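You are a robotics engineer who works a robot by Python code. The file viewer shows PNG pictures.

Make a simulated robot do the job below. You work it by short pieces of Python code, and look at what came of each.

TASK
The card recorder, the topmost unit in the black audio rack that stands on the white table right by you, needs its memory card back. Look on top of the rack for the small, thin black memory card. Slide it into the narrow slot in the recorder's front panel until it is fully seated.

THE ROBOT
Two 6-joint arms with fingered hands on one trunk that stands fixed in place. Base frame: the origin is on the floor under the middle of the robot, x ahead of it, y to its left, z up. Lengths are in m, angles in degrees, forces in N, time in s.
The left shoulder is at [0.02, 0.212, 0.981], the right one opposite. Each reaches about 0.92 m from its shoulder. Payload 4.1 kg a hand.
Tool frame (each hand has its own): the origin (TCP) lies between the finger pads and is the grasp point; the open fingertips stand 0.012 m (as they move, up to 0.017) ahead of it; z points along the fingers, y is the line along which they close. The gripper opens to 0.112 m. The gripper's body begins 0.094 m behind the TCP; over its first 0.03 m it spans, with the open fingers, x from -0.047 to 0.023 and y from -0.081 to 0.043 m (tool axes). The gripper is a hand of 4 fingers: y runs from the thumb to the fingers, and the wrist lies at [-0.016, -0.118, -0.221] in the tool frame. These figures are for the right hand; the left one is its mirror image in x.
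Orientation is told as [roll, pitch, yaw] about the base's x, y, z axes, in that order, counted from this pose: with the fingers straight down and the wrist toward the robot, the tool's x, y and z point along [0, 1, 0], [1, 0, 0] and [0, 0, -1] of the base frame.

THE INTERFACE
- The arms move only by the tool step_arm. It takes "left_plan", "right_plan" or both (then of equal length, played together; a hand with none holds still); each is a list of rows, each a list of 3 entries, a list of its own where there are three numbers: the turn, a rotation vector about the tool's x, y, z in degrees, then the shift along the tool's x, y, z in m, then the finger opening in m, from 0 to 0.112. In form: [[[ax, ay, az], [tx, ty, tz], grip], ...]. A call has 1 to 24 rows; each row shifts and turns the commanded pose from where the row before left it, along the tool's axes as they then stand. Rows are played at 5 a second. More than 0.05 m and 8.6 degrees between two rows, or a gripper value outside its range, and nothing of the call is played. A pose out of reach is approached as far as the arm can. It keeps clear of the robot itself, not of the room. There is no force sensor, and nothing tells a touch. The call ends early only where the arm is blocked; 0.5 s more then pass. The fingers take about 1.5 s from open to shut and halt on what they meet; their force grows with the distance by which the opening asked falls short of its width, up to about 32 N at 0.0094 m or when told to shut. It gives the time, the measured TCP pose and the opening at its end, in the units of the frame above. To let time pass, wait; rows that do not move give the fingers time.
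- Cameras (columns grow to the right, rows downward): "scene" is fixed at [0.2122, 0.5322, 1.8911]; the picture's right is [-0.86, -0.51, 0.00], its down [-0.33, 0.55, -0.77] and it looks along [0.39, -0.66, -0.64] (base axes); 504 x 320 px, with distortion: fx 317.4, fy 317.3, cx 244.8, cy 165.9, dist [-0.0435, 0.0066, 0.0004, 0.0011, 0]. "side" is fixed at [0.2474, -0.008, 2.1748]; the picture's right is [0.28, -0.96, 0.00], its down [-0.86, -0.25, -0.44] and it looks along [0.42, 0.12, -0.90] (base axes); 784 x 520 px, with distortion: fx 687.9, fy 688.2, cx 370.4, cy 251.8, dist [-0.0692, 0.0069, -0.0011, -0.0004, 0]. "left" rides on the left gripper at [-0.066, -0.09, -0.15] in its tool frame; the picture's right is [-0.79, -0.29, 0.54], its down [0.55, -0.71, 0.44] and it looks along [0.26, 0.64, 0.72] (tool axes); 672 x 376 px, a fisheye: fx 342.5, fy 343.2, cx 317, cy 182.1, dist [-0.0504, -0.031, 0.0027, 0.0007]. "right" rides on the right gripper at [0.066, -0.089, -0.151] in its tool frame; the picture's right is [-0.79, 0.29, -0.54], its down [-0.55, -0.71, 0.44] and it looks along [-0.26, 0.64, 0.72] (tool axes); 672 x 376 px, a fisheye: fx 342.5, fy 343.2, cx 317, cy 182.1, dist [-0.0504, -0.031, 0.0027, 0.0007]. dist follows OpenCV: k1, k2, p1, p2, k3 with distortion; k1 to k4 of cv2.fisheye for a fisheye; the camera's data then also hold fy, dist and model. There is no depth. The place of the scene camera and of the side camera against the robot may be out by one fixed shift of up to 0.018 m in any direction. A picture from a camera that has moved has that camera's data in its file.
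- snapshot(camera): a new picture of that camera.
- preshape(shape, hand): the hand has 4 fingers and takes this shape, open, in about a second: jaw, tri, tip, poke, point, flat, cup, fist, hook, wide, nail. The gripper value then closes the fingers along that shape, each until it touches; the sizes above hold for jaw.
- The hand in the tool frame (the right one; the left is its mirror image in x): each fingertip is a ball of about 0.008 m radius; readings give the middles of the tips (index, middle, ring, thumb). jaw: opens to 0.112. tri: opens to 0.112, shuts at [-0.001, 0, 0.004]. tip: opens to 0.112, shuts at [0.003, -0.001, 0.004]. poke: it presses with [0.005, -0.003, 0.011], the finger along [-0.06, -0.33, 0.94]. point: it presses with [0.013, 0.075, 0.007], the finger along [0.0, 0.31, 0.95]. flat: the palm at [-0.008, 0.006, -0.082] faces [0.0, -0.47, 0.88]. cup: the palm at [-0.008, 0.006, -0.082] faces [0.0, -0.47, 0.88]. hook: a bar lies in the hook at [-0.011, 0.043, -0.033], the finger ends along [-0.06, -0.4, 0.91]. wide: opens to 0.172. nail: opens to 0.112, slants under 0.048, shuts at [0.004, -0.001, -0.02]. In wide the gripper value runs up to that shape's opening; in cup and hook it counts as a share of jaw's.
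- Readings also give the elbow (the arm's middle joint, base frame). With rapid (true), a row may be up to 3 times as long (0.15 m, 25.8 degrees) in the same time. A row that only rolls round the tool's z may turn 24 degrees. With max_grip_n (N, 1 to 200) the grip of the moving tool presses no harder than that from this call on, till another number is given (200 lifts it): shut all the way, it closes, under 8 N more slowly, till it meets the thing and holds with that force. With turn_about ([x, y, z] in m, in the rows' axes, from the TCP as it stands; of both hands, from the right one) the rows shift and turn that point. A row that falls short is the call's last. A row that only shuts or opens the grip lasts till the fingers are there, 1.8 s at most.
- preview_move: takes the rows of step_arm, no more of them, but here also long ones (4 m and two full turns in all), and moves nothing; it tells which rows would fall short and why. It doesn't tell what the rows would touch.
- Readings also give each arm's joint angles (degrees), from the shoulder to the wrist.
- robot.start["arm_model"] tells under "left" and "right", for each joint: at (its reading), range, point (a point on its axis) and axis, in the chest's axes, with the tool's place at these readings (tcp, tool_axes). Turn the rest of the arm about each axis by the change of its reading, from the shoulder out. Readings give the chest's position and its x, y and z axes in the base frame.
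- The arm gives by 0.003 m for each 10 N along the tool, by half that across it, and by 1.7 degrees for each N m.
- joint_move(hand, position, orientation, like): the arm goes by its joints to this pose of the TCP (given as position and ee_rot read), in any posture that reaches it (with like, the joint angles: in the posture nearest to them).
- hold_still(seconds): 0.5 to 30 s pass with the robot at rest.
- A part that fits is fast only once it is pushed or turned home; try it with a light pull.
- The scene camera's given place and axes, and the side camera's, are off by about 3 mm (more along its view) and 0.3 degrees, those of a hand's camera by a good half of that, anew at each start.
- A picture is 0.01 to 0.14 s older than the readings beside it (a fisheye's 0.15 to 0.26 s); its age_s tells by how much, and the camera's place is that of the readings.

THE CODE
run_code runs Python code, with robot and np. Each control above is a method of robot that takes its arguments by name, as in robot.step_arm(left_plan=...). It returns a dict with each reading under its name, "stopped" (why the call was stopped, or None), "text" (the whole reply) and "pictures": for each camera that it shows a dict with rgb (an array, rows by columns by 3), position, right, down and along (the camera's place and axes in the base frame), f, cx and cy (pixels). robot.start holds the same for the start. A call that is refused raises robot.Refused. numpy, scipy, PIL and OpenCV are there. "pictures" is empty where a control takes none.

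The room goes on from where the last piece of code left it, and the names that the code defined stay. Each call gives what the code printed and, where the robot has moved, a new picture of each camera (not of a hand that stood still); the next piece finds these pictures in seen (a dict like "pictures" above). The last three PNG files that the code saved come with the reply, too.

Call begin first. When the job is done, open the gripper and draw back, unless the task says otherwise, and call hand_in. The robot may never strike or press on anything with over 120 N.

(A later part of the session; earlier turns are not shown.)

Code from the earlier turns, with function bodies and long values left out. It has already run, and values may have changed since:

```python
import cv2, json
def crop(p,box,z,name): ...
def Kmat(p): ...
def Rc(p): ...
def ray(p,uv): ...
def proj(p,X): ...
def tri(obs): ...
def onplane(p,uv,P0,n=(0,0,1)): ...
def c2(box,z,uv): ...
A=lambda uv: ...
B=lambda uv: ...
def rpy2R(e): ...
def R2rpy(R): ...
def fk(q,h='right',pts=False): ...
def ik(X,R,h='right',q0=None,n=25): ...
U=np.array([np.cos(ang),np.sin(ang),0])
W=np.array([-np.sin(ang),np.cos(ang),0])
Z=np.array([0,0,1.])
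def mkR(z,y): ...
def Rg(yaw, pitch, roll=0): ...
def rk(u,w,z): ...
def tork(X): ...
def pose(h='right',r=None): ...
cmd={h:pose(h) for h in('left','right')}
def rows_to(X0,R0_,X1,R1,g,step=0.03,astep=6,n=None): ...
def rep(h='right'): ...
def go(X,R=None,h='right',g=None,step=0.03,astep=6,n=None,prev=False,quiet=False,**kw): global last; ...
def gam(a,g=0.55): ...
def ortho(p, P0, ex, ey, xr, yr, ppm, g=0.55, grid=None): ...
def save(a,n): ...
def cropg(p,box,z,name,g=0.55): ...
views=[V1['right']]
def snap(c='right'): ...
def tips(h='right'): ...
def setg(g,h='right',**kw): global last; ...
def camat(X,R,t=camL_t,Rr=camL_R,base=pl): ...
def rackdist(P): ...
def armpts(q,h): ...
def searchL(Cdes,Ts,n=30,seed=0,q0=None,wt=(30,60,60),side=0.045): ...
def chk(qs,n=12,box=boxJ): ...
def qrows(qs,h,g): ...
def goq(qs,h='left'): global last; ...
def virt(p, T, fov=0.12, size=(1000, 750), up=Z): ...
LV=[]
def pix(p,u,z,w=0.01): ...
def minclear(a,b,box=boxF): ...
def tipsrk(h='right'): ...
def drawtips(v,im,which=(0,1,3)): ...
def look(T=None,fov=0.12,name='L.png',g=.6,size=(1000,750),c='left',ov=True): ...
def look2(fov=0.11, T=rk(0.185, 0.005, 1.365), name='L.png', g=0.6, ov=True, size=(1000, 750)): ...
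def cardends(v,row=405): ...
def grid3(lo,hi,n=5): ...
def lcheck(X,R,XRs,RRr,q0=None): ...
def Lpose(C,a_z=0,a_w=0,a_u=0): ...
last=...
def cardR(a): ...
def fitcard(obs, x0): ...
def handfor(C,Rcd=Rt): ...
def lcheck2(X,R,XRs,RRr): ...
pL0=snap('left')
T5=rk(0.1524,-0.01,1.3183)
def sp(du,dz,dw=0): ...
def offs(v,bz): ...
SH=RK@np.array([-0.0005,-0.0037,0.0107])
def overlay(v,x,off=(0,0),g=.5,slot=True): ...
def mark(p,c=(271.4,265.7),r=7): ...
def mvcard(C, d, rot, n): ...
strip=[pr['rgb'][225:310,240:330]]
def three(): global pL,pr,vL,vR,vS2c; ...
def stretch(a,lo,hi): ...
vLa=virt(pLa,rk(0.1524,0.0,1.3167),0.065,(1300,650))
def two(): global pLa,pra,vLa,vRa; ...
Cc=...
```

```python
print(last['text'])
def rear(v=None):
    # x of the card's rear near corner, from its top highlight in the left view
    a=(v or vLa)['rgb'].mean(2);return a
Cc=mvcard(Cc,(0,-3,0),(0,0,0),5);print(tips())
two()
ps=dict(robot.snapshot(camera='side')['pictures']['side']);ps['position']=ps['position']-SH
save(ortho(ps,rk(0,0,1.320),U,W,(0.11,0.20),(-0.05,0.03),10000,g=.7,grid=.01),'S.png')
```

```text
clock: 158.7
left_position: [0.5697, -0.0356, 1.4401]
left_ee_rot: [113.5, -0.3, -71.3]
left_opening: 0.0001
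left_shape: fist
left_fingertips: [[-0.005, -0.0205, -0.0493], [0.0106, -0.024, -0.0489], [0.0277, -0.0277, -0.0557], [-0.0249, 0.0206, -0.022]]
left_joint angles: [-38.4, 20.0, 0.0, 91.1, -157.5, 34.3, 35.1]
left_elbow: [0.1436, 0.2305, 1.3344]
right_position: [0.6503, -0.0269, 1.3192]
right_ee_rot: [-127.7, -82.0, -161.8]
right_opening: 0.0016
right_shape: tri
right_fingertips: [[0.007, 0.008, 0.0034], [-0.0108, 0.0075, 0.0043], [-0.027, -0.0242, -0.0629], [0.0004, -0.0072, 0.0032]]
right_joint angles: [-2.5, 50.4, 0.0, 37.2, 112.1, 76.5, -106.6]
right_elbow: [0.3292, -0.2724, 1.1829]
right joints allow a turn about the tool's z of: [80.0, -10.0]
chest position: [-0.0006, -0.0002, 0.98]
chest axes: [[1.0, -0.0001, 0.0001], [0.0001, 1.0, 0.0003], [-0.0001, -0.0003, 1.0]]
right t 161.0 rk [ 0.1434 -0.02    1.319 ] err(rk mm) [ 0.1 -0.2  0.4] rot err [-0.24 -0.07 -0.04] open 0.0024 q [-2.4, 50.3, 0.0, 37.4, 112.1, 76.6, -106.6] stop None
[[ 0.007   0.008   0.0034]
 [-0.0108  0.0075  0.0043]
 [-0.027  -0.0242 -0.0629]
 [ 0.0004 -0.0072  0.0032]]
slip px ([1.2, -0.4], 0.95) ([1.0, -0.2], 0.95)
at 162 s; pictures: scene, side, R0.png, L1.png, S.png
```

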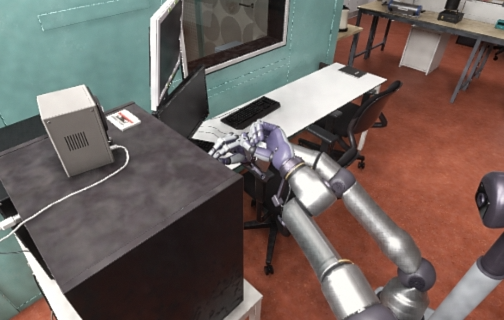

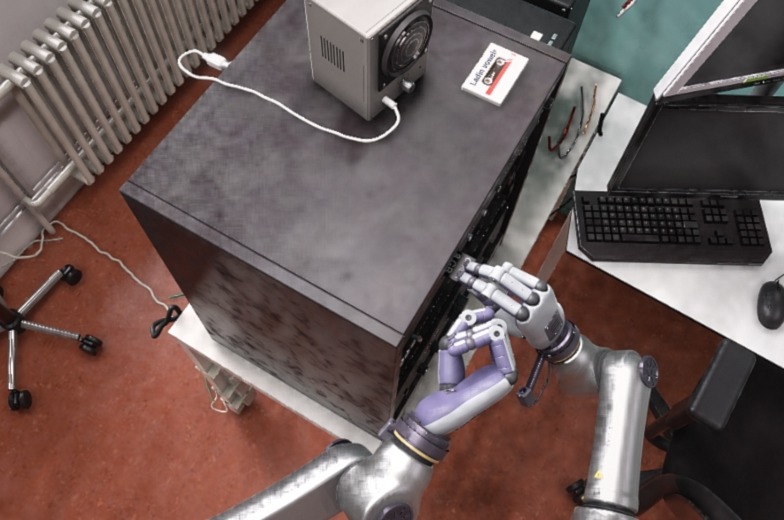

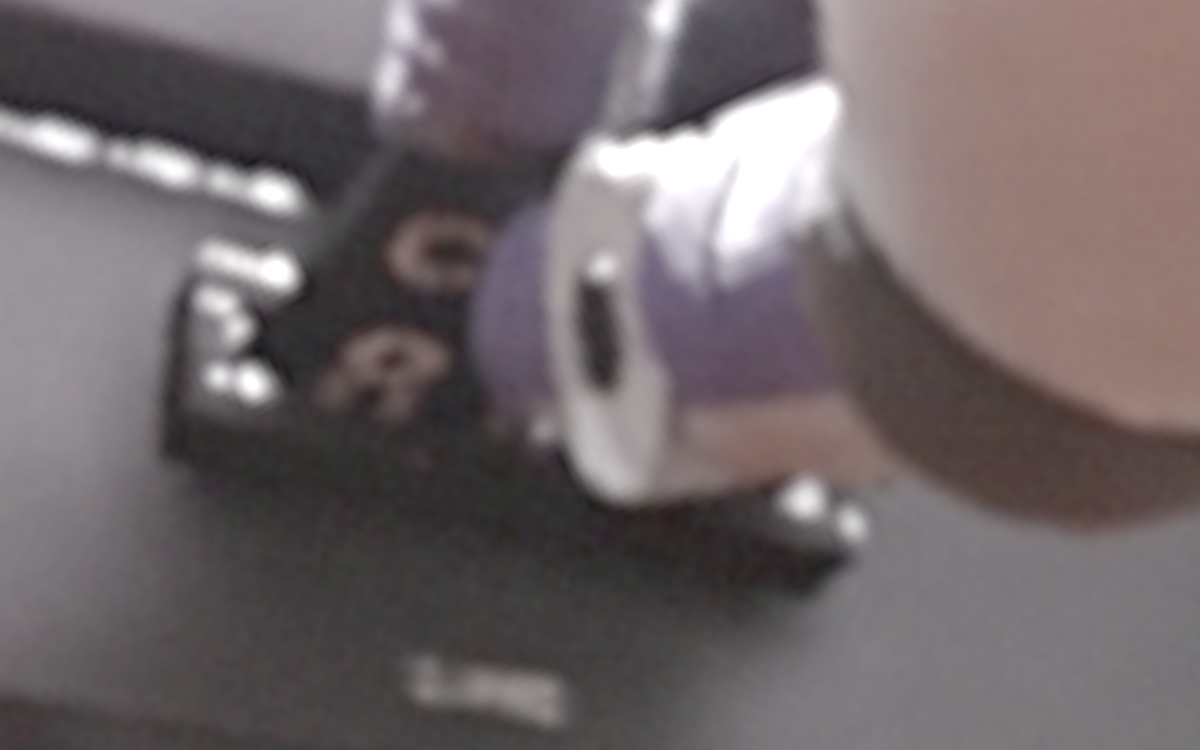

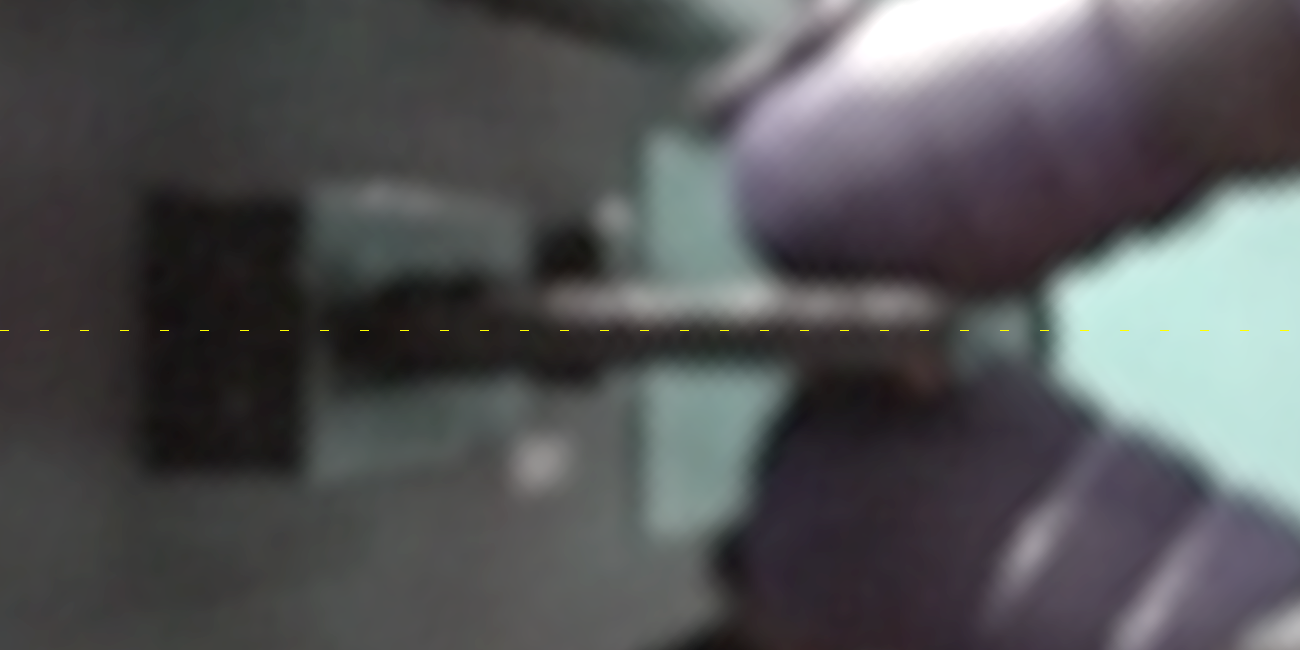

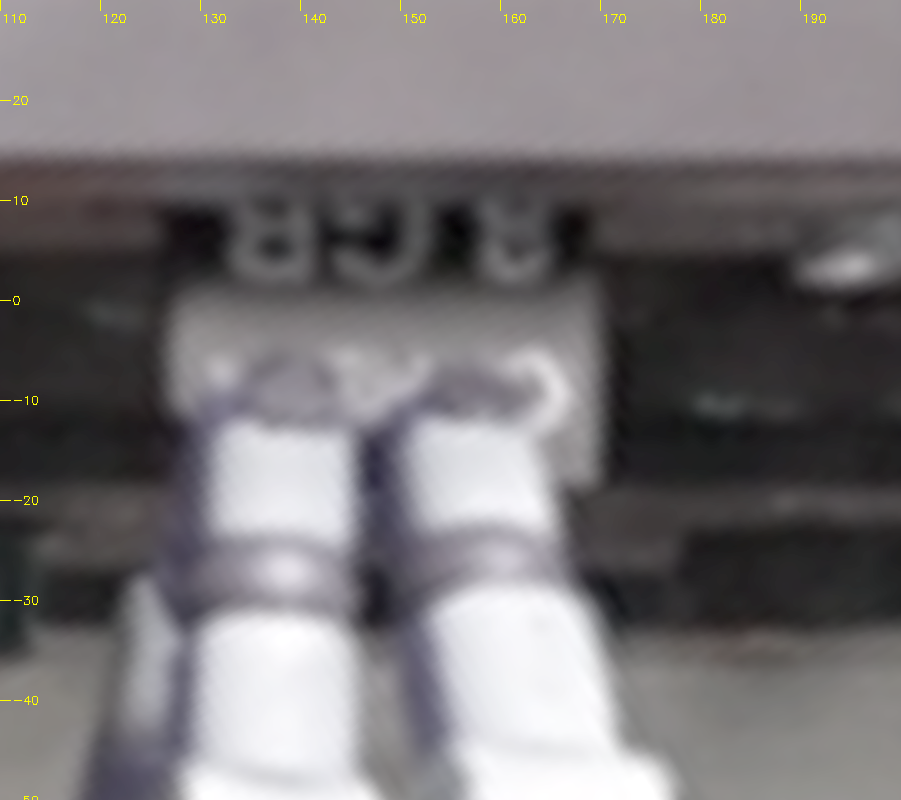

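```python
ims=[]
for p_ in (views[1],views[2],views[3],strip and None):
    if p_ is None: continue
    o=ortho(p_,rk(0,0.0133,0),U,Z,(0.115,0.19),(1.307,1.330),16000,g=1.0)
    ims.append(stretch(o,8,55))
save(np.vstack(ims),'a.png')
ims=[]
for p_ in (LV[1],pL0):
    v_=virt(p_,rk(0.1524,0.013,1.317),0.04,(700,600));ims.append(gam(stretch(v_['rgb'],5,110),.8))
save(np.hstack(ims),'b.png')
```

```text
at 162 s; pictures: a.png, b.png
```

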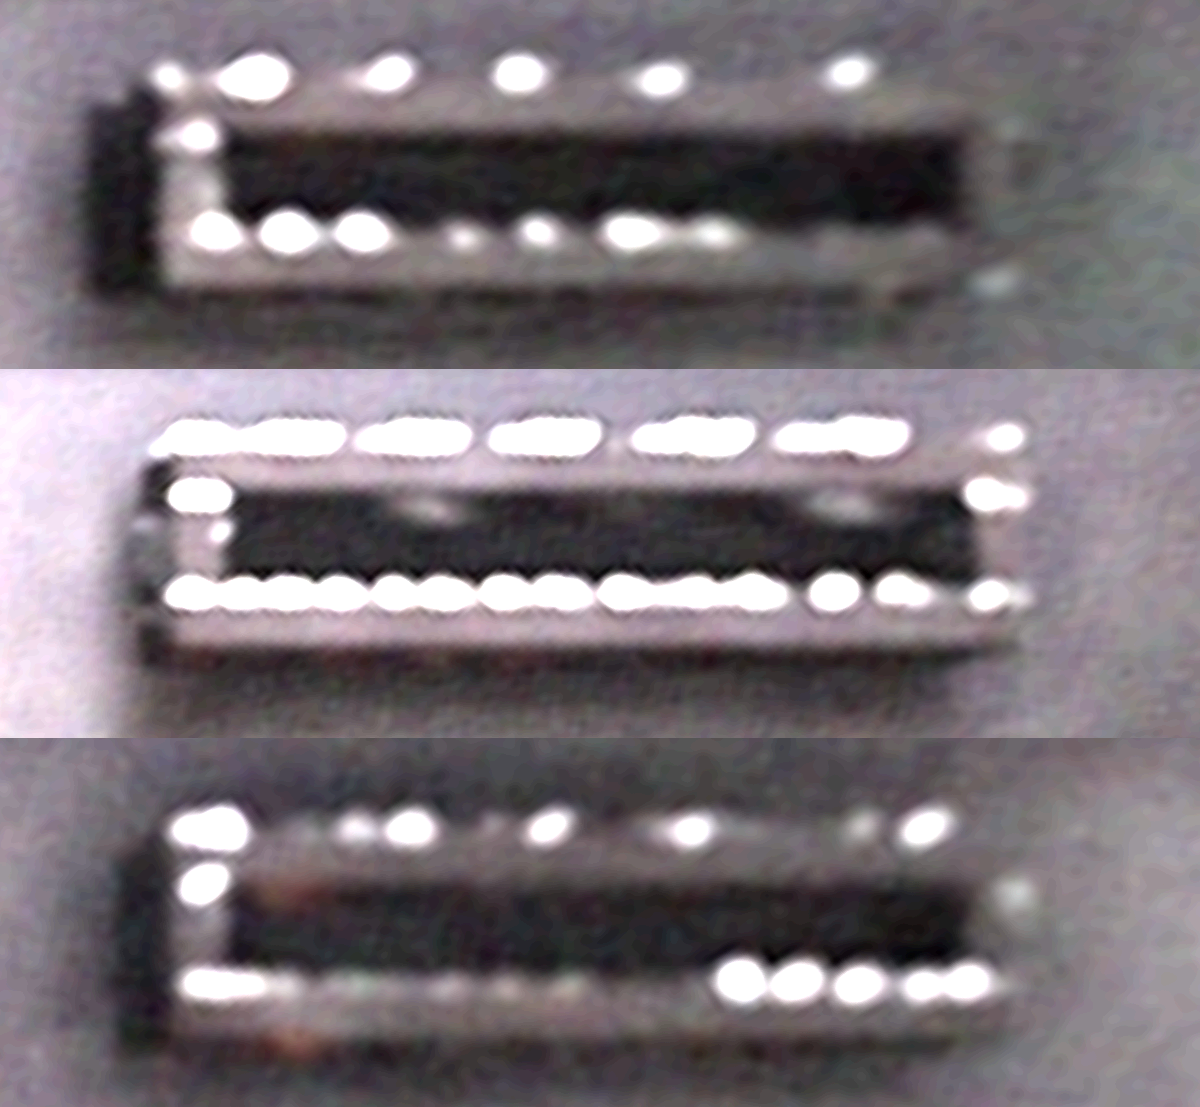

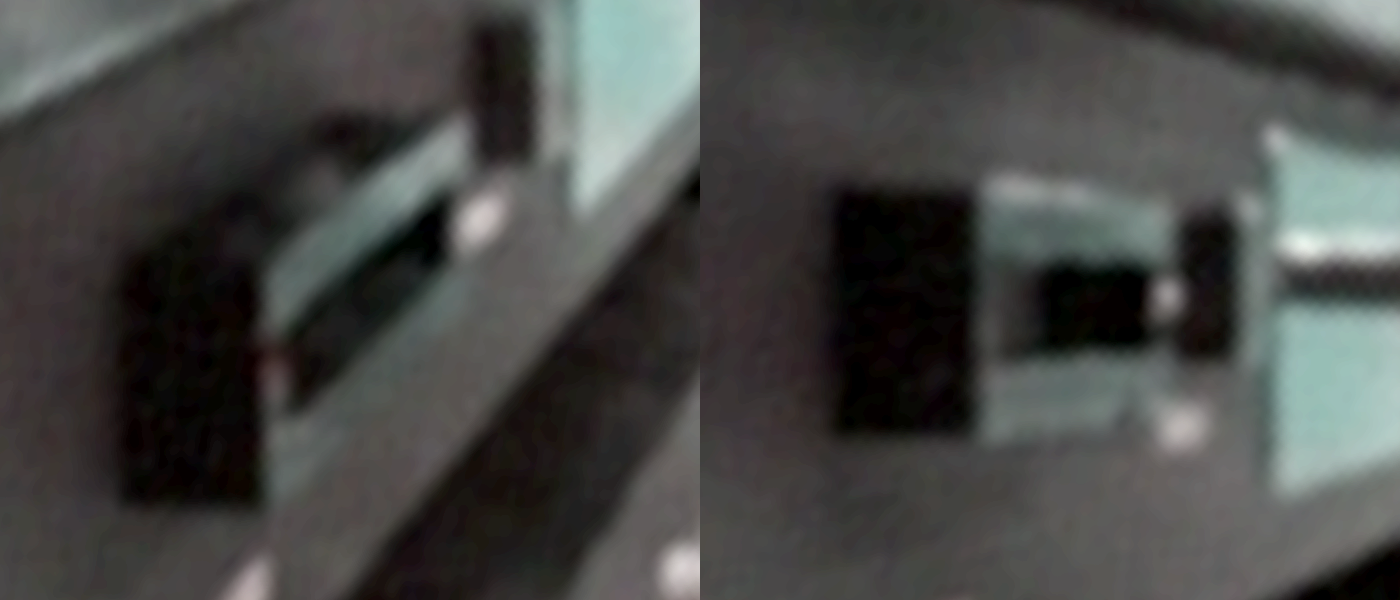

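```python
def lview():
    robot.hold_still(seconds=0.5)
    q=dict(pL0);q['rgb']=np.mean([robot.snapshot(camera='left')['pictures']['left']['rgb'] for _ in range(3)],0).astype(np.float32)
    v=virt(q,rk(0.1524,0.0,1.3167),0.065,(1300,650));a=v['rgb'].mean(2)
    pr_=a[210:450].mean(0);g=np.gradient(pr_)
    e1=110+np.argmin(g[110:190]);e2=270+np.argmax(g[270:340])
    im=gam(stretch(v['rgb'],0,170),.7)[200:460].copy()
    for xx in range(100,1300,100): cv2.line(im,(xx,0),(xx,25),(255,255,0),1);cv2.putText(im,str(xx),(xx+3,15),0,.45,(255,255,0),1)
    print('bezel edges',e1,e2)
    return im
ims=[lview()]
for k in range(3):
    Cc=mvcard(Cc,(0,-1.5,0),(0,0,0),4);ims.append(lview());print(mark(snap(),(282,254),5))
save(np.vstack(ims),'L1.png')
```

```text
bezel edges 138 304
right t 162.9 rk [ 0.1431 -0.0202  1.3188] err(rk mm) [-0.1  1.1  0.2] rot err [-0.29  0.01 -0.04] open 0.0024 q [-2.4, 50.2, 0.0, 37.7, 112.1, 76.6, -106.7] stop None
bezel edges 138 308
([0.8, 0.0], 0.93)
right t 164.8 rk [ 0.1441 -0.0217  1.3187] err(rk mm) [0.9 1.1 0.1] rot err [-0.25 -0.08 -0.04] open 0.002 q [-2.3, 50.1, 0.0, 37.9, 112.1, 76.7, -106.8] stop None
bezel edges 140 311
([0.6, 0.4], 0.95)
right t 166.9 rk [ 0.144  -0.0221  1.3187] err(rk mm) [0.8 2.2 0.1] rot err [-0.26 -0.09 -0.04] open 0.002 q [-2.3, 50.1, 0.0, 37.8, 112.1, 76.8, -106.7] stop None
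bezel edges 143 312
([0.2, 0.4], 0.94)
at 168 s; pictures: scene, side, L1.png
```

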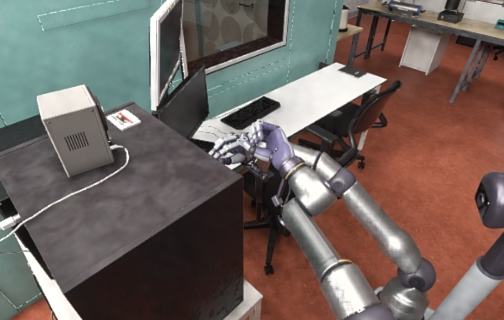

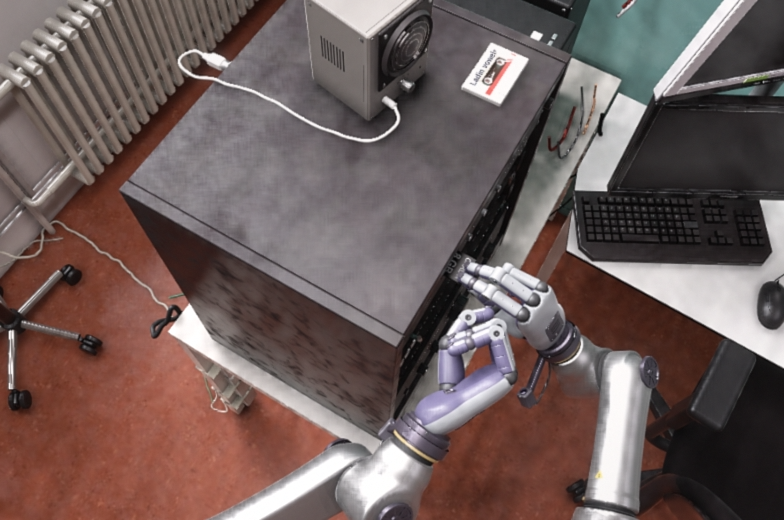

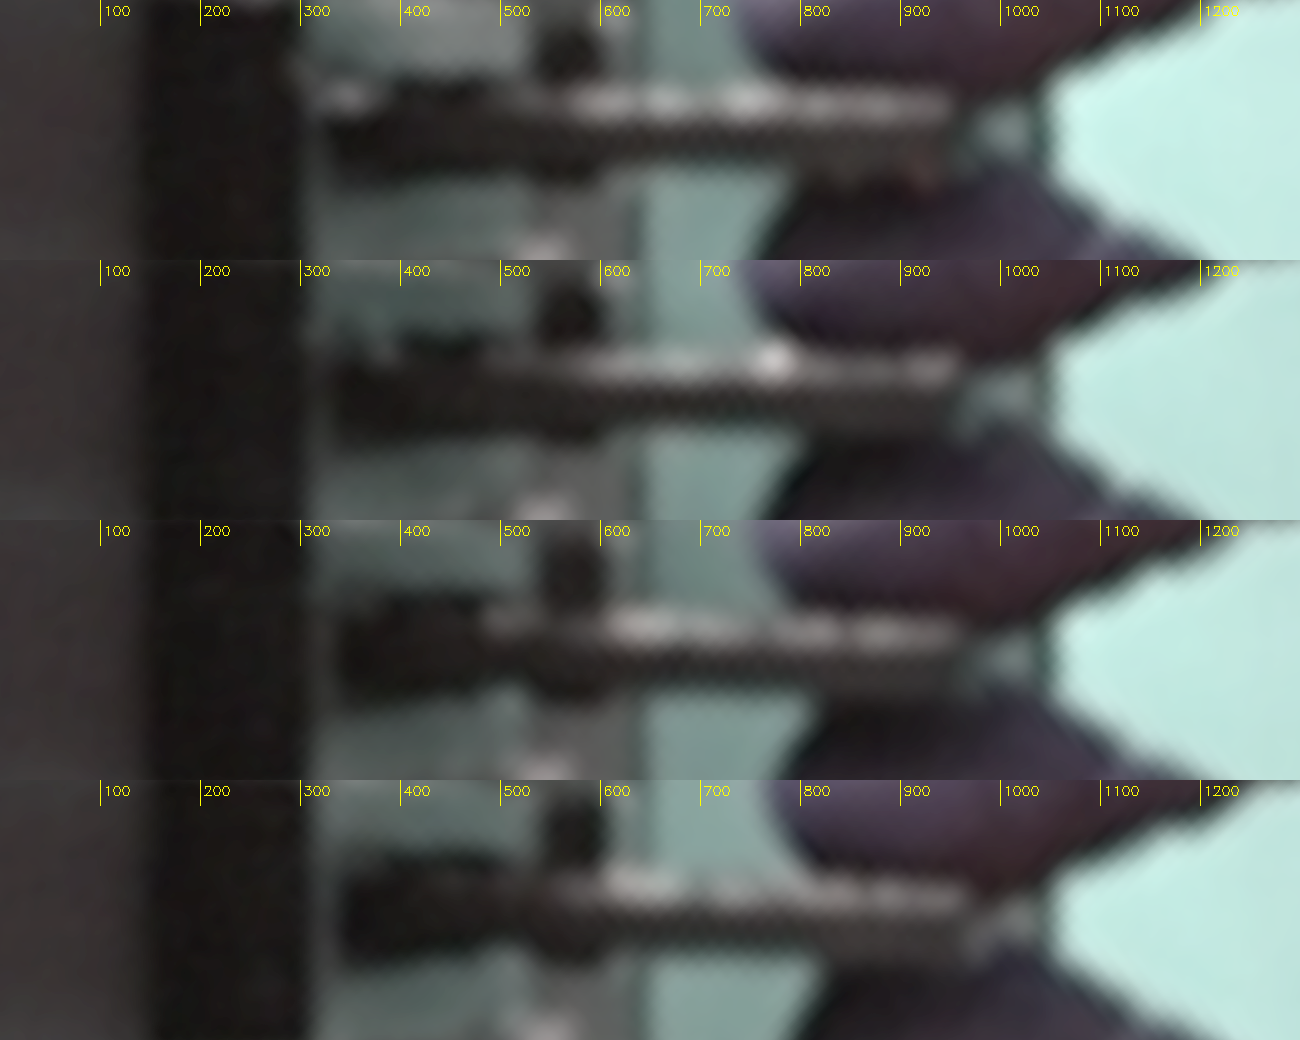

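```python
ims=[]
for k in range(2):
    Cc=mvcard(Cc,(0,-1.5,0),(0,0,0),4);ims.append(lview());print(mark(snap(),(282,254),5))
save(np.vstack(ims),'L1.png')
```

```text
right t 168.9 rk [ 0.1422 -0.0225  1.319 ] err(rk mm) [-1.1  3.3  0.4] rot err [-0.28 -0.1  -0.04] open 0.0018 q [-2.2, 49.9, 0.0, 38.0, 112.1, 76.9, -106.8] stop None
bezel edges 147 313
([0.2, 0.8], 0.96)
right t 171.2 rk [ 0.1429 -0.0244  1.3185] err(rk mm) [-0.4  2.9 -0.1] rot err [-0.33 -0.01  0.06] open 0.0001 q [-2.0, 49.6, 0.0, 38.7, 112.1, 77.2, -107.0] stop None
bezel edges 143 311
([0.4, 1.6], 0.93)
at 172 s; pictures: scene, side, L1.png
```

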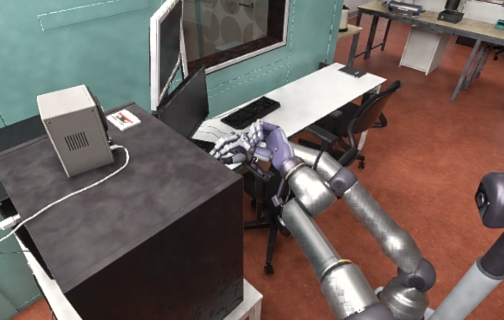

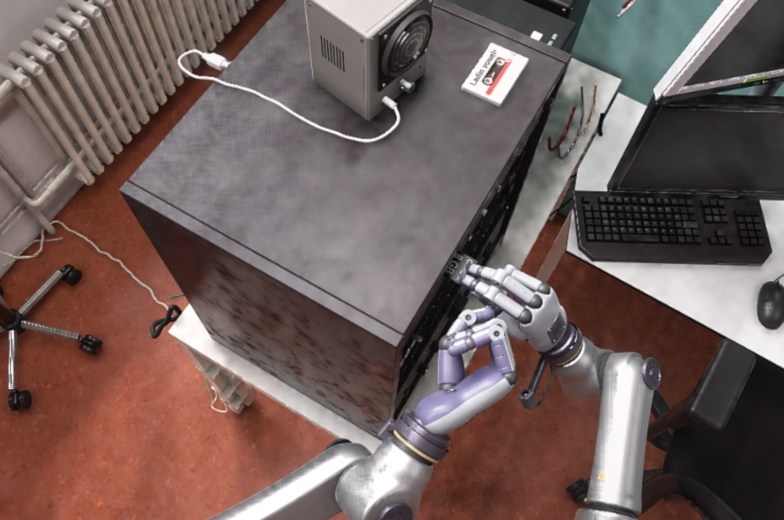

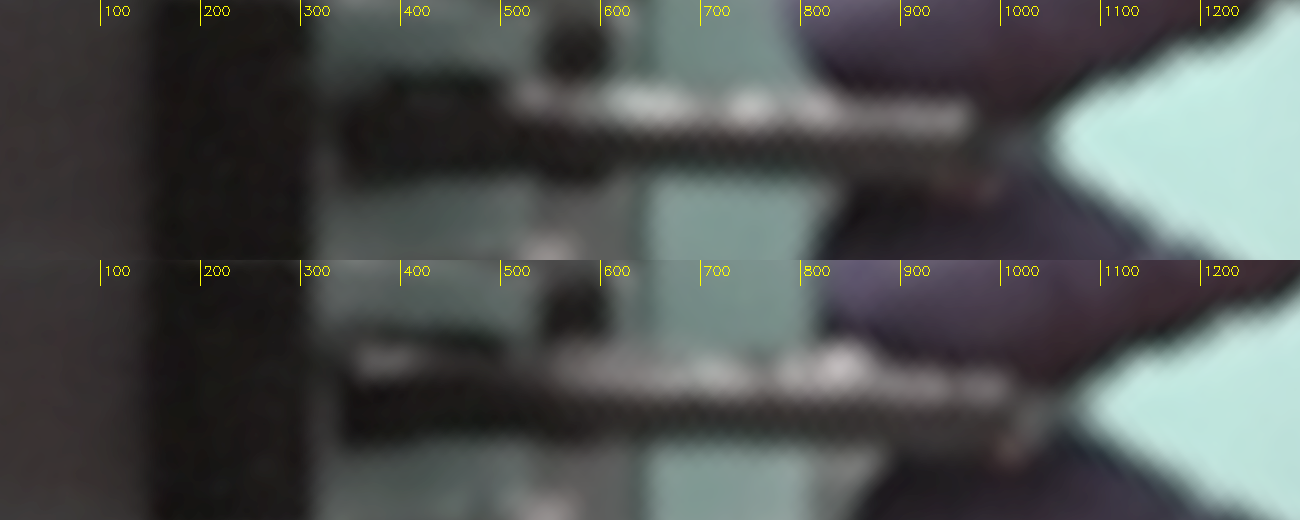

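```python
ims=[]
for d in [(0,3,0.3),(0,3,0),(0,2.5,0),(0,2,0)]:
    Cc=mvcard(Cc,d,(0,0,0),5);ims.append(lview());print(mark(snap(),(282,254),5))
save(np.vstack(ims),'L1.png')
```

```text
right t 173.2 rk [ 0.1437 -0.0239  1.3178] err(rk mm) [ 0.4  0.4 -1.1] rot err [-0.28 -0.1   0.06] open 0.0004 q [-2.1, 49.9, 0.0, 38.1, 112.1, 77.1, -106.8] stop None
bezel edges 142 311
([0.2, 0.4], 0.96)
right t 175.3 rk [ 0.1442 -0.0227  1.3173] err(rk mm) [ 0.9 -1.4 -1.6] rot err [-0.24 -0.07 -0.14] open 0.0008 q [-2.2, 49.9, 0.0, 38.1, 112.1, 76.9, -106.9] stop None
bezel edges 137 307
([0.6, 0.4], 0.95)
right t 177.4 rk [ 0.1434 -0.021   1.3186] err(rk mm) [ 0.2 -2.1 -0.3] rot err [-0.22 -0.06 -0.24] open 0.0008 q [-2.4, 50.2, 0.0, 37.7, 112.1, 76.7, -106.8] stop None
bezel edges 137 304
([1.0, 0.2], 0.95)
right t 179.5 rk [ 0.1438 -0.0203  1.3188] err(rk mm) [ 0.5 -3.5 -0.1] rot err [-0.21 -0.05  0.06] open 0.0011 q [-2.5, 50.4, 0.0, 37.4, 112.1, 76.5, -106.7] stop None
bezel edges 133 304
([1.2, 0.0], 0.96)
at 181 s; pictures: scene, right, side, L1.png
```

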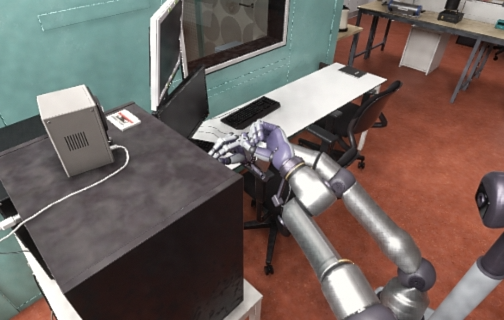

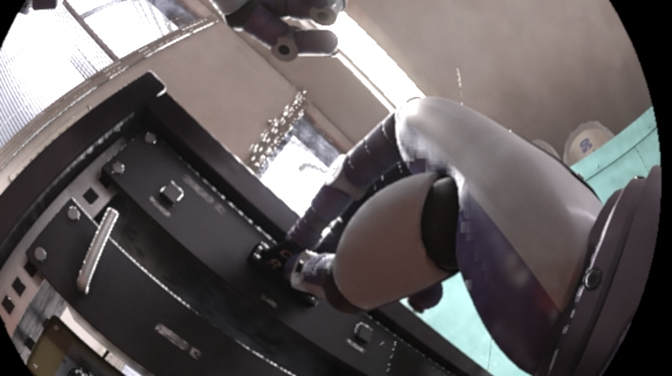

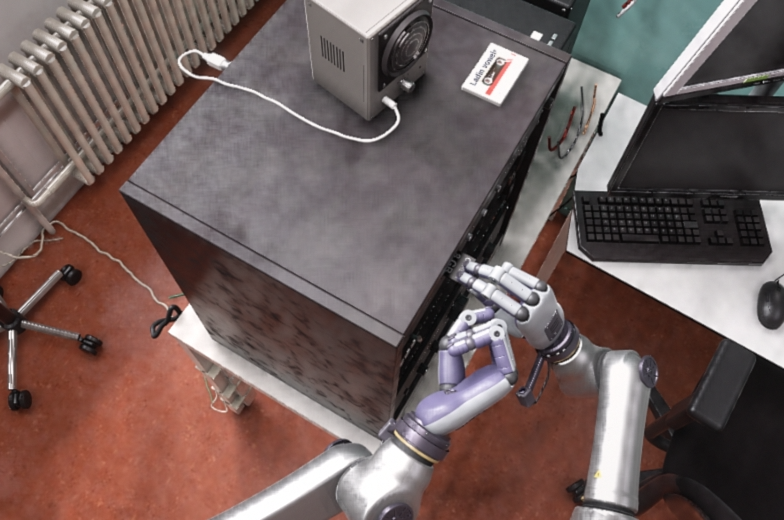

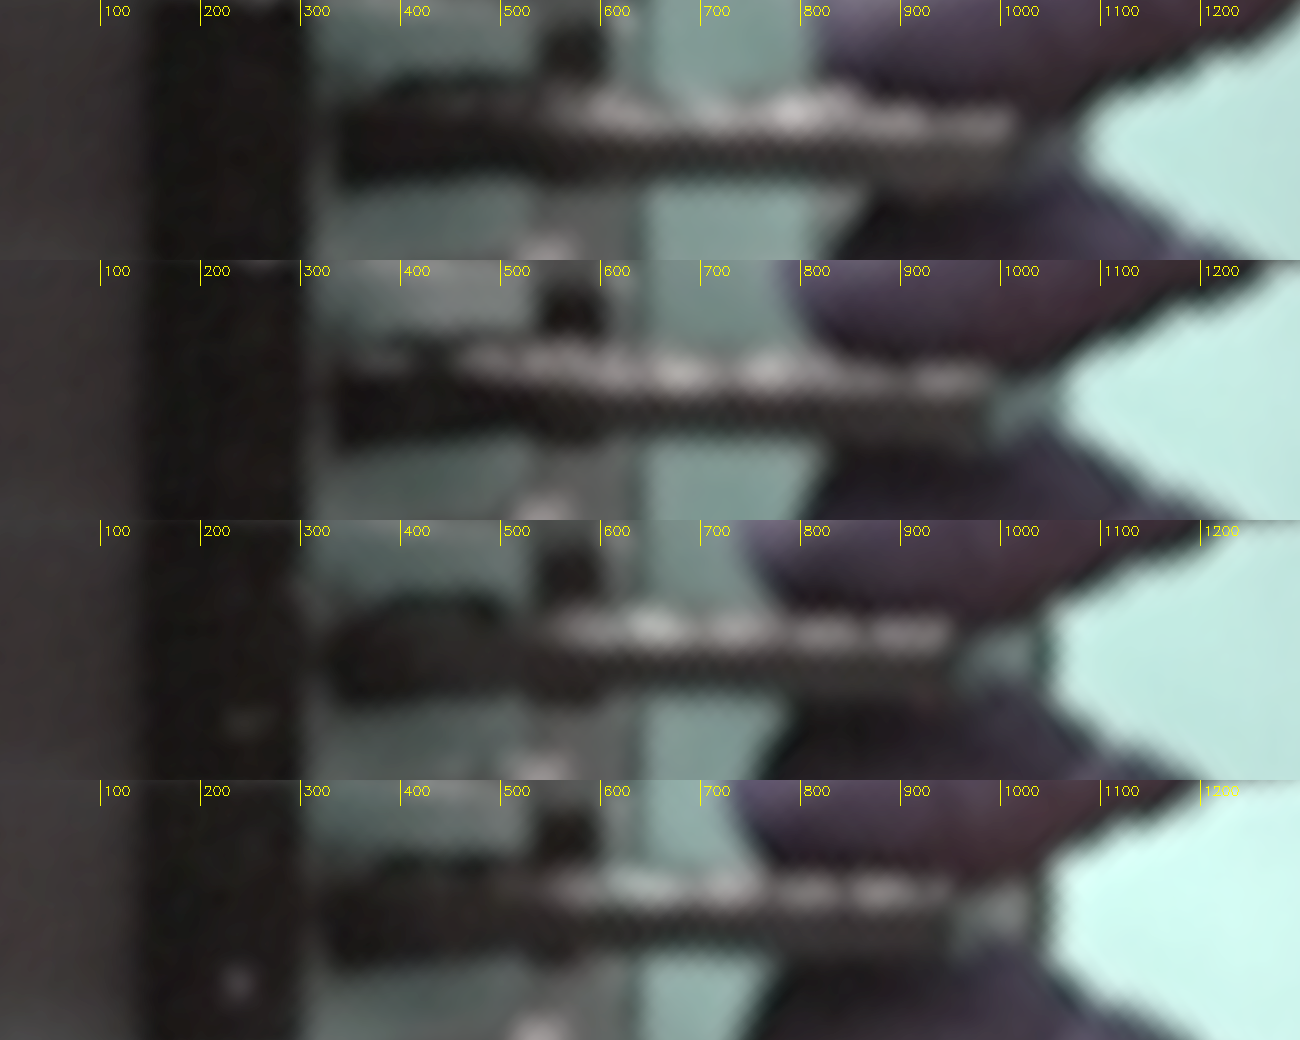

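```python
ims=[]
for d in [(0,1.5,0),(0,1.5,0),(0,1.5,0)]:
    Cc=mvcard(Cc,d,(0,0,0),4);ims.append(lview());m=mark(snap(),(282,254),5);print(m)
    if np.hypot(*m[0])>3.5: break
save(np.vstack(ims),'L1.png')
```

```text
right t 181.6 rk [ 0.1438 -0.0193  1.3183] err(rk mm) [ 0.6 -4.  -0.6] rot err [-0.24 -0.07 -0.04] open 0.0011 q [-2.6, 50.5, 0.0, 37.1, 112.1, 76.4, -106.7] stop None
bezel edges 133 302
([2.4, -1.2], 0.97)
right t 183.5 rk [ 0.1439 -0.0172  1.3188] err(rk mm) [ 0.6 -3.4 -0.1] rot err [-0.17 -0.15 -0.24] open 0.0011 q [-2.6, 50.6, 0.0, 36.8, 112.1, 76.3, -106.6] stop None
bezel edges 133 301
([-7.8, 7.8], 0.68)
at 185 s; pictures: scene, side, L1.png
```

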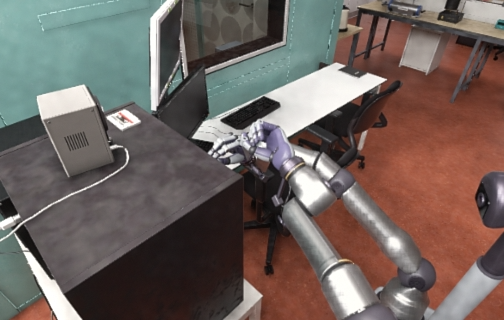

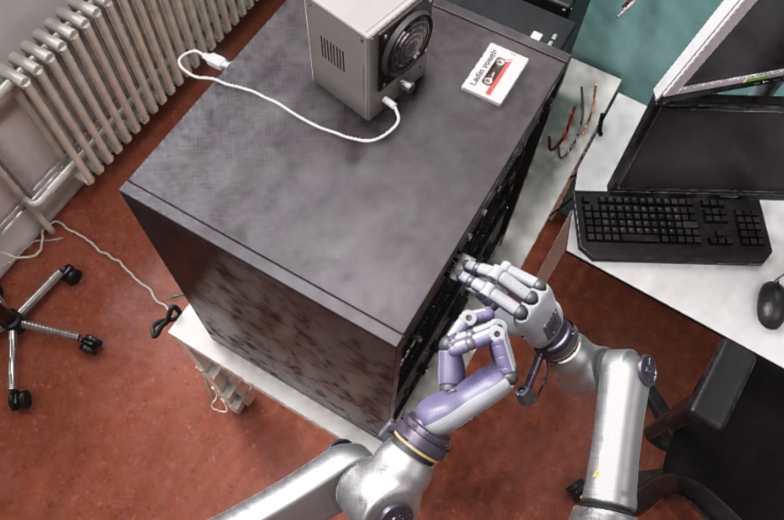

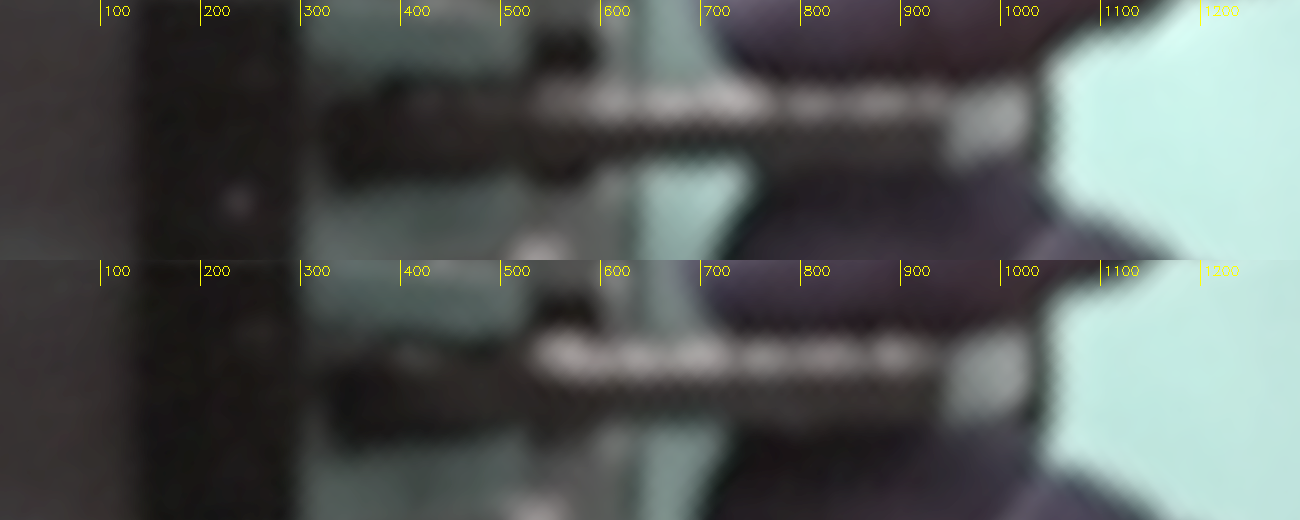

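```python
ims=[]
Cc=mvcard(Cc,(0,3,-0.3),(0,0,0),6);ims.append(lview())
setg(0.0,max_grip_n=16);last=robot.hold_still(seconds=1.0);rep();print(tips());ims.append(lview())
for d in [(0,2,0),(0,2,0)]:
    Cc=mvcard(Cc,d,(0,0,0),4);ims.append(lview())
save(np.vstack(ims),'L1.png')
```

```text
right t 185.8 rk [ 0.1447 -0.0145  1.3185] err(rk mm) [ 1.5 -3.7 -0.1] rot err [-0.22 -0.06 -0.14] open 0.0012 q [-2.9, 50.8, 0.0, 36.7, 112.1, 76.0, -106.7] stop None
bezel edges 132 301
right t 188.0 rk [ 0.1448 -0.014   1.3184] err(rk mm) [ 1.6 -3.1 -0.2] rot err [-0.22 -0.06 -0.24] open 0.0012 q [-2.9, 50.9, 0.0, 36.6, 112.1, 76.0, -106.7] stop None
[[ 0.007   0.008   0.0034]
 [-0.0108  0.0054  0.0043]
 [-0.0276 -0.0237 -0.0628]
 [ 0.0014 -0.0082  0.0017]]
bezel edges 133 301
right t 189.3 rk [ 0.1449 -0.0151  1.3194] err(rk mm) [ 1.6 -6.3  0.8] rot err [-0.21 -0.05 -0.14] open 0.0012 q [-3.0, 51.0, 0.0, 36.4, 112.1, 75.9, -106.7] stop None
bezel edges 129 298
right t 190.7 rk [ 0.1431 -0.0137  1.3195] err(rk mm) [-0.2 -6.9  0.9] rot err [-0.17 -0.15 -0.04] open 0.0013 q [-3.0, 51.2, 0.0, 35.9, 112.1, 75.8, -106.5] stop None
bezel edges 131 295
at 191 s; pictures: scene, right, side, L1.png
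```

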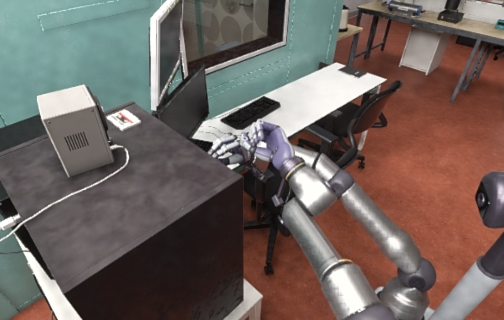

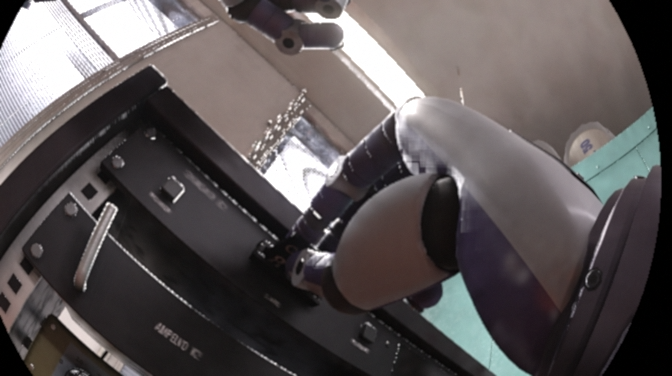

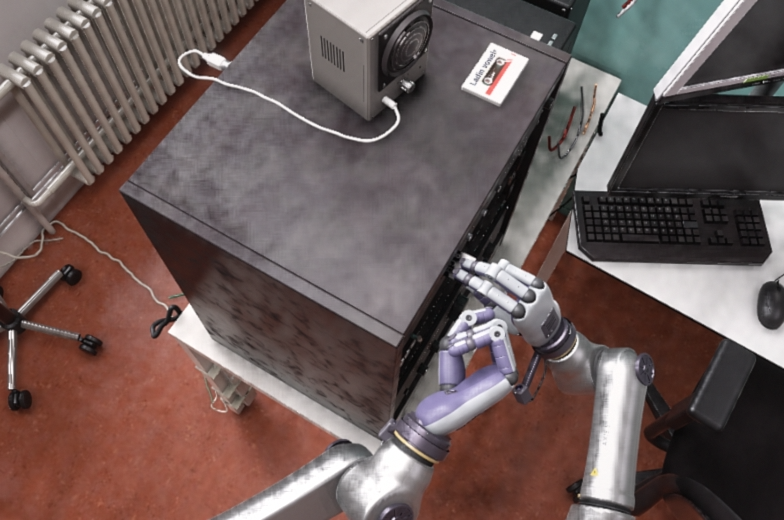

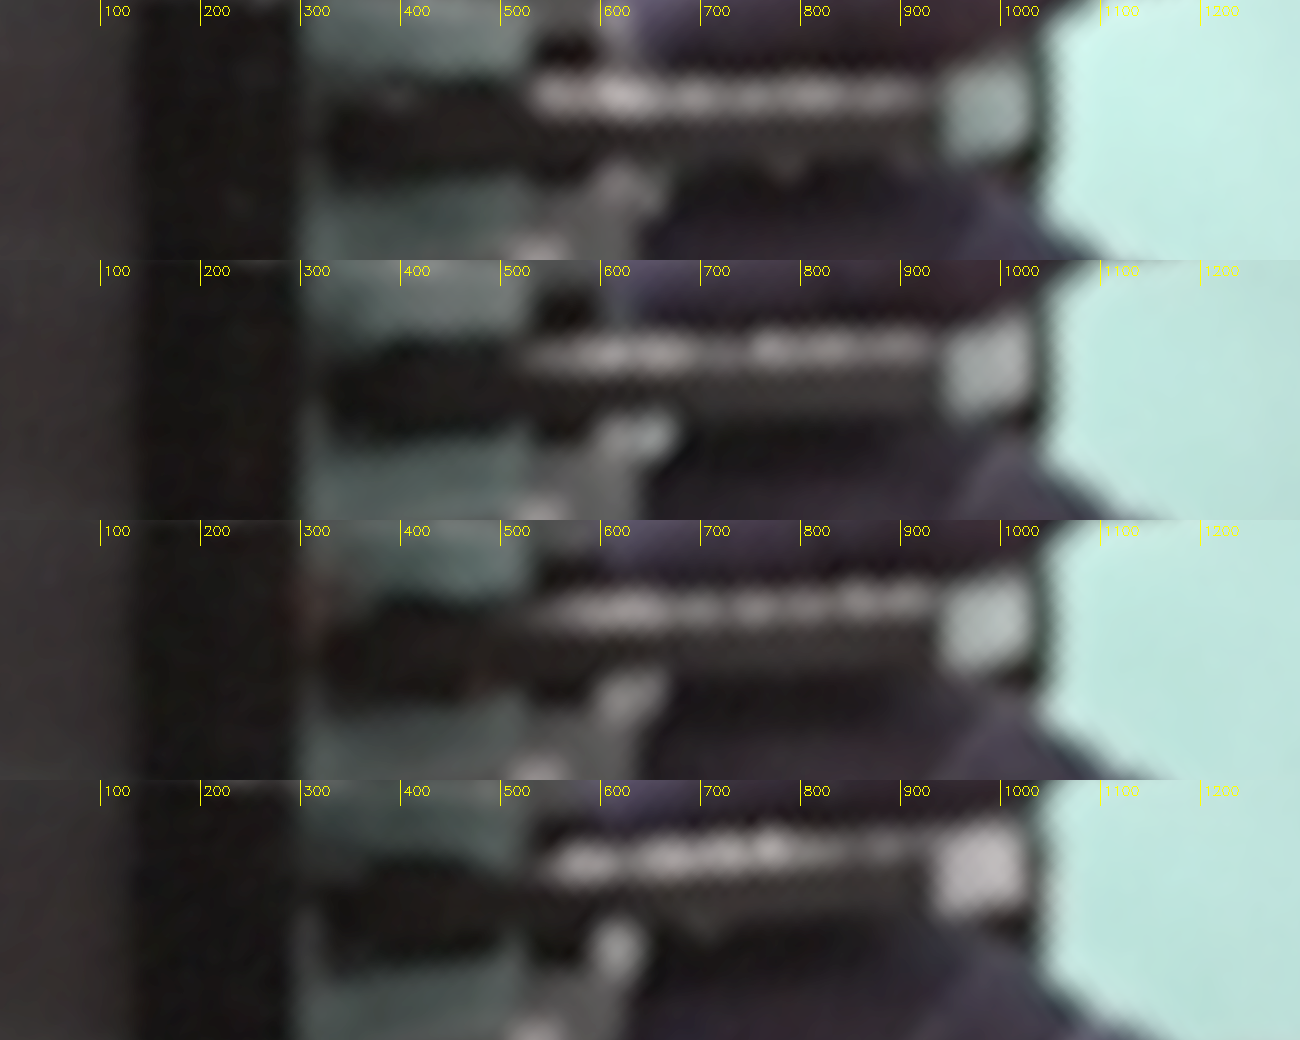

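```python
ims=[]
Cc=mvcard(Cc,(0,-4.5,-0.3),(0,0,0),8);ims.append(lview())
setg(0.012);last=robot.hold_still(seconds=0.5);rep();print(tips());ims.append(lview())
save(np.vstack(ims),'L1.png')
pL,vL=look2(0.11,T5,'L0.png',size=(1300,650),ov=False,g=.5)
```

```text
right t 192.9 rk [ 0.1431 -0.0148  1.3196] err(rk mm) [-0.2 -3.5  1.3] rot err [-0.13 -0.12 -0.23] open 0.0007 q [-2.9, 50.9, 0.0, 36.4, 112.1, 76.0, -106.7] stop None
bezel edges 131 301
right t 195.4 rk [ 0.1438 -0.0102  1.3183] err(rk mm) [ 0.6  1.1 -0. ] rot err [-0.26 -0.09 -0.04] open 0.0121 q [-3.3, 51.2, 0.0, 36.1, 112.0, 75.6, -106.7] stop None
[[ 0.0072  0.0135  0.005 ]
 [-0.0113  0.014   0.005 ]
 [-0.027  -0.0216 -0.045 ]
 [-0.0006 -0.0135  0.0035]]
bezel edges 143 308
at 196 s; pictures: scene, right, side, L1.png, L0.png
```

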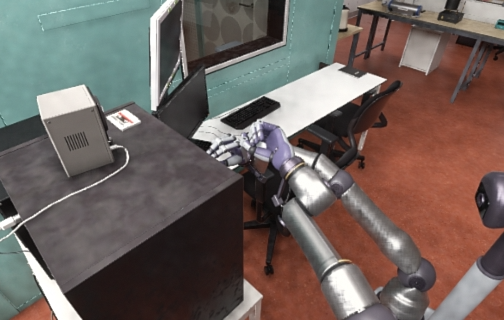

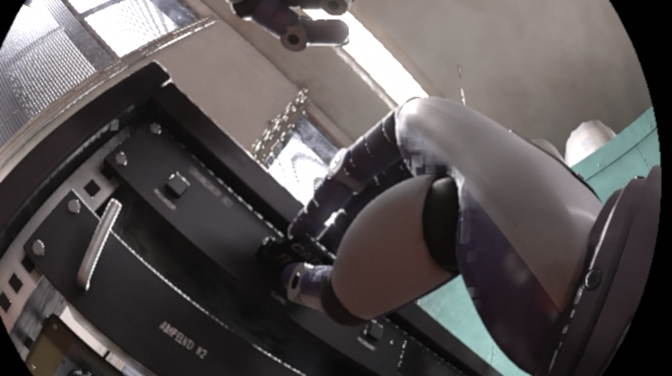

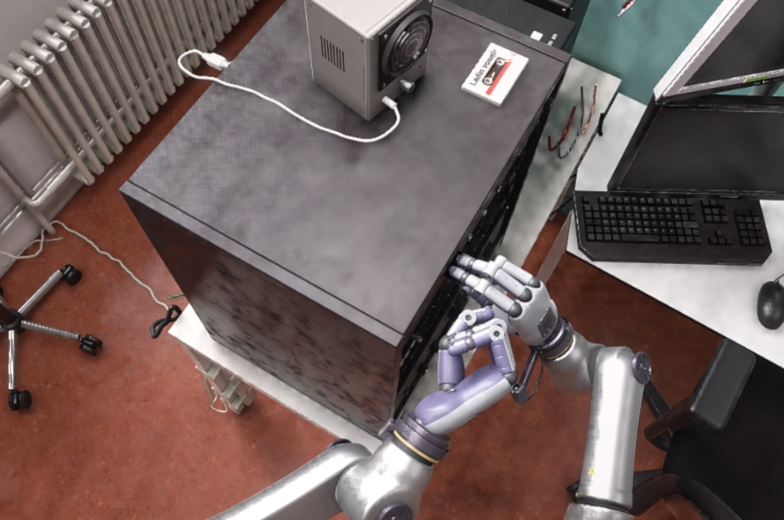

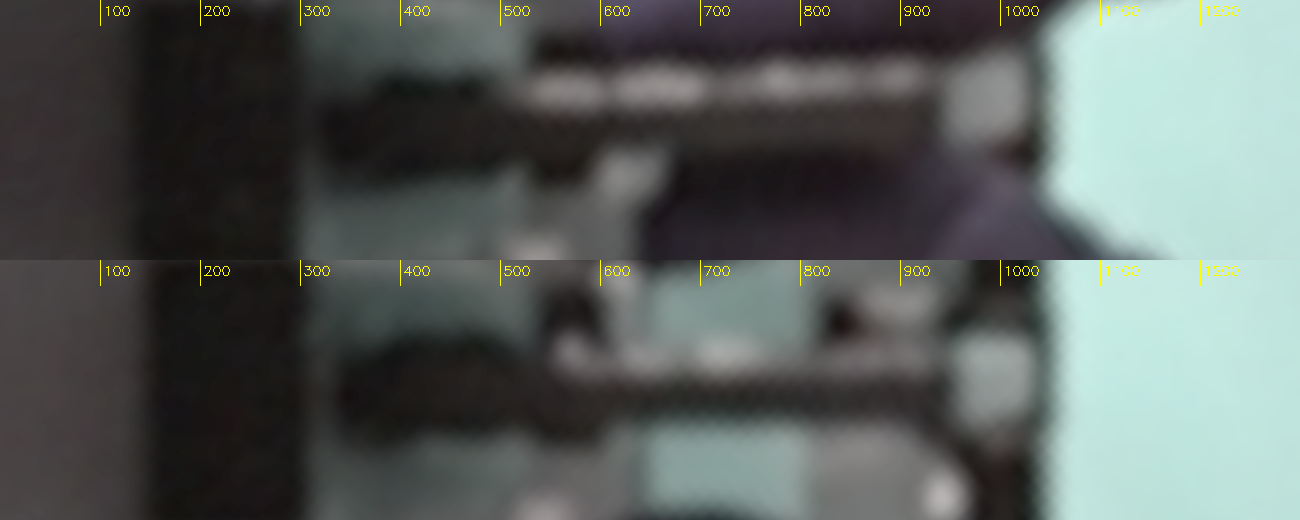

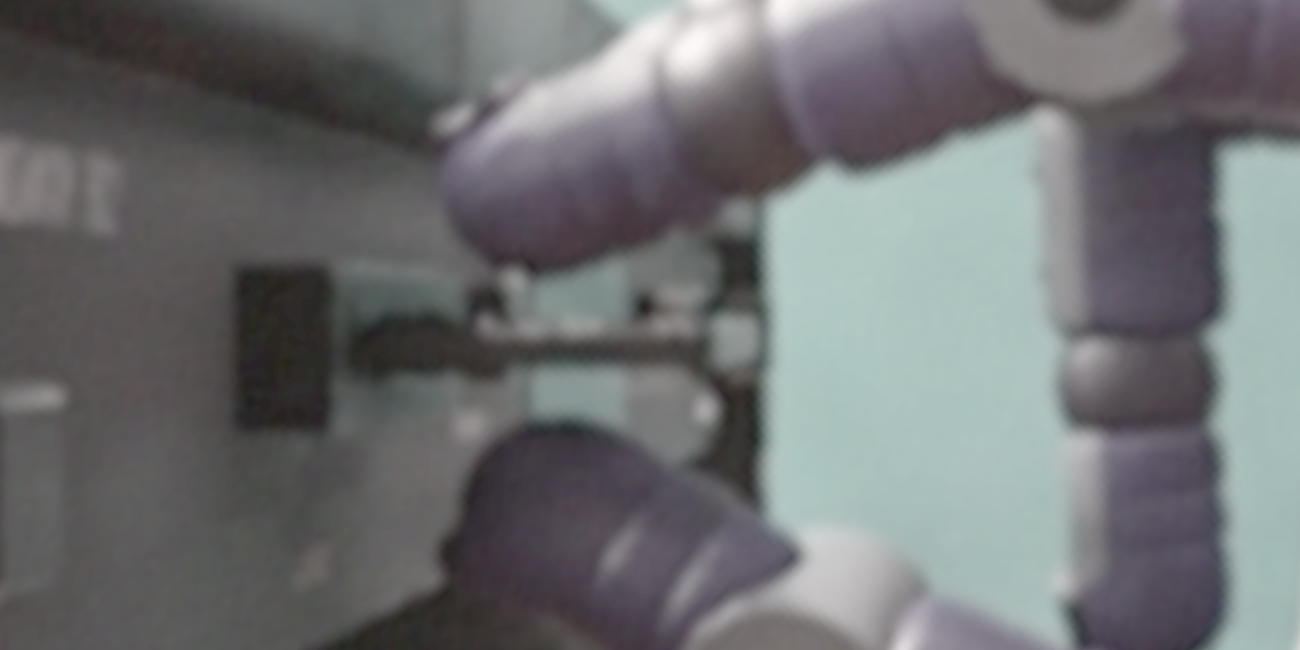

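```python
go(cmd['right'][0]-0.035*W,step=0.004)
im=lview()
go(cmd['right'][0]-0.035*W,step=0.01,g=0.05)
save(np.vstack([im,lview()]),'L1.png')
pr=snap();save(gam(virt(pr,rk(0.1524,0.005,1.3183),0.22,(1300,700))['rgb'],.55),'R0.png')
ps=dict(robot.snapshot(camera='side')['pictures']['side']);ps['position']=ps['position']-SH
save(ortho(ps,rk(0,0,1.320),U,W,(0.11,0.20),(-0.04,0.03),10000,g=.7,grid=.01),'S.png')
```

```text
right t 198.7 rk [ 0.1427 -0.0453  1.318 ] err(rk mm) [-0.6  1.  -0.3] rot err [-0.27 -0.09  0.06] open 0.0122 q [-0.2, 48.2, 0.0, 40.2, 112.1, 78.9, -106.4] stop None
bezel edges 147 310
right t 200.3 rk [ 0.1431 -0.0799  1.3182] err(rk mm) [-0.2  1.4 -0.1] rot err [-0.34 -0.02  0.16] open 0.0478 q [3.0, 45.7, 0.0, 42.7, 112.0, 81.9, -105.3] stop None
bezel edges 143 311
at 201 s; pictures: scene, right, side, L1.png, R0.png, S.png
```

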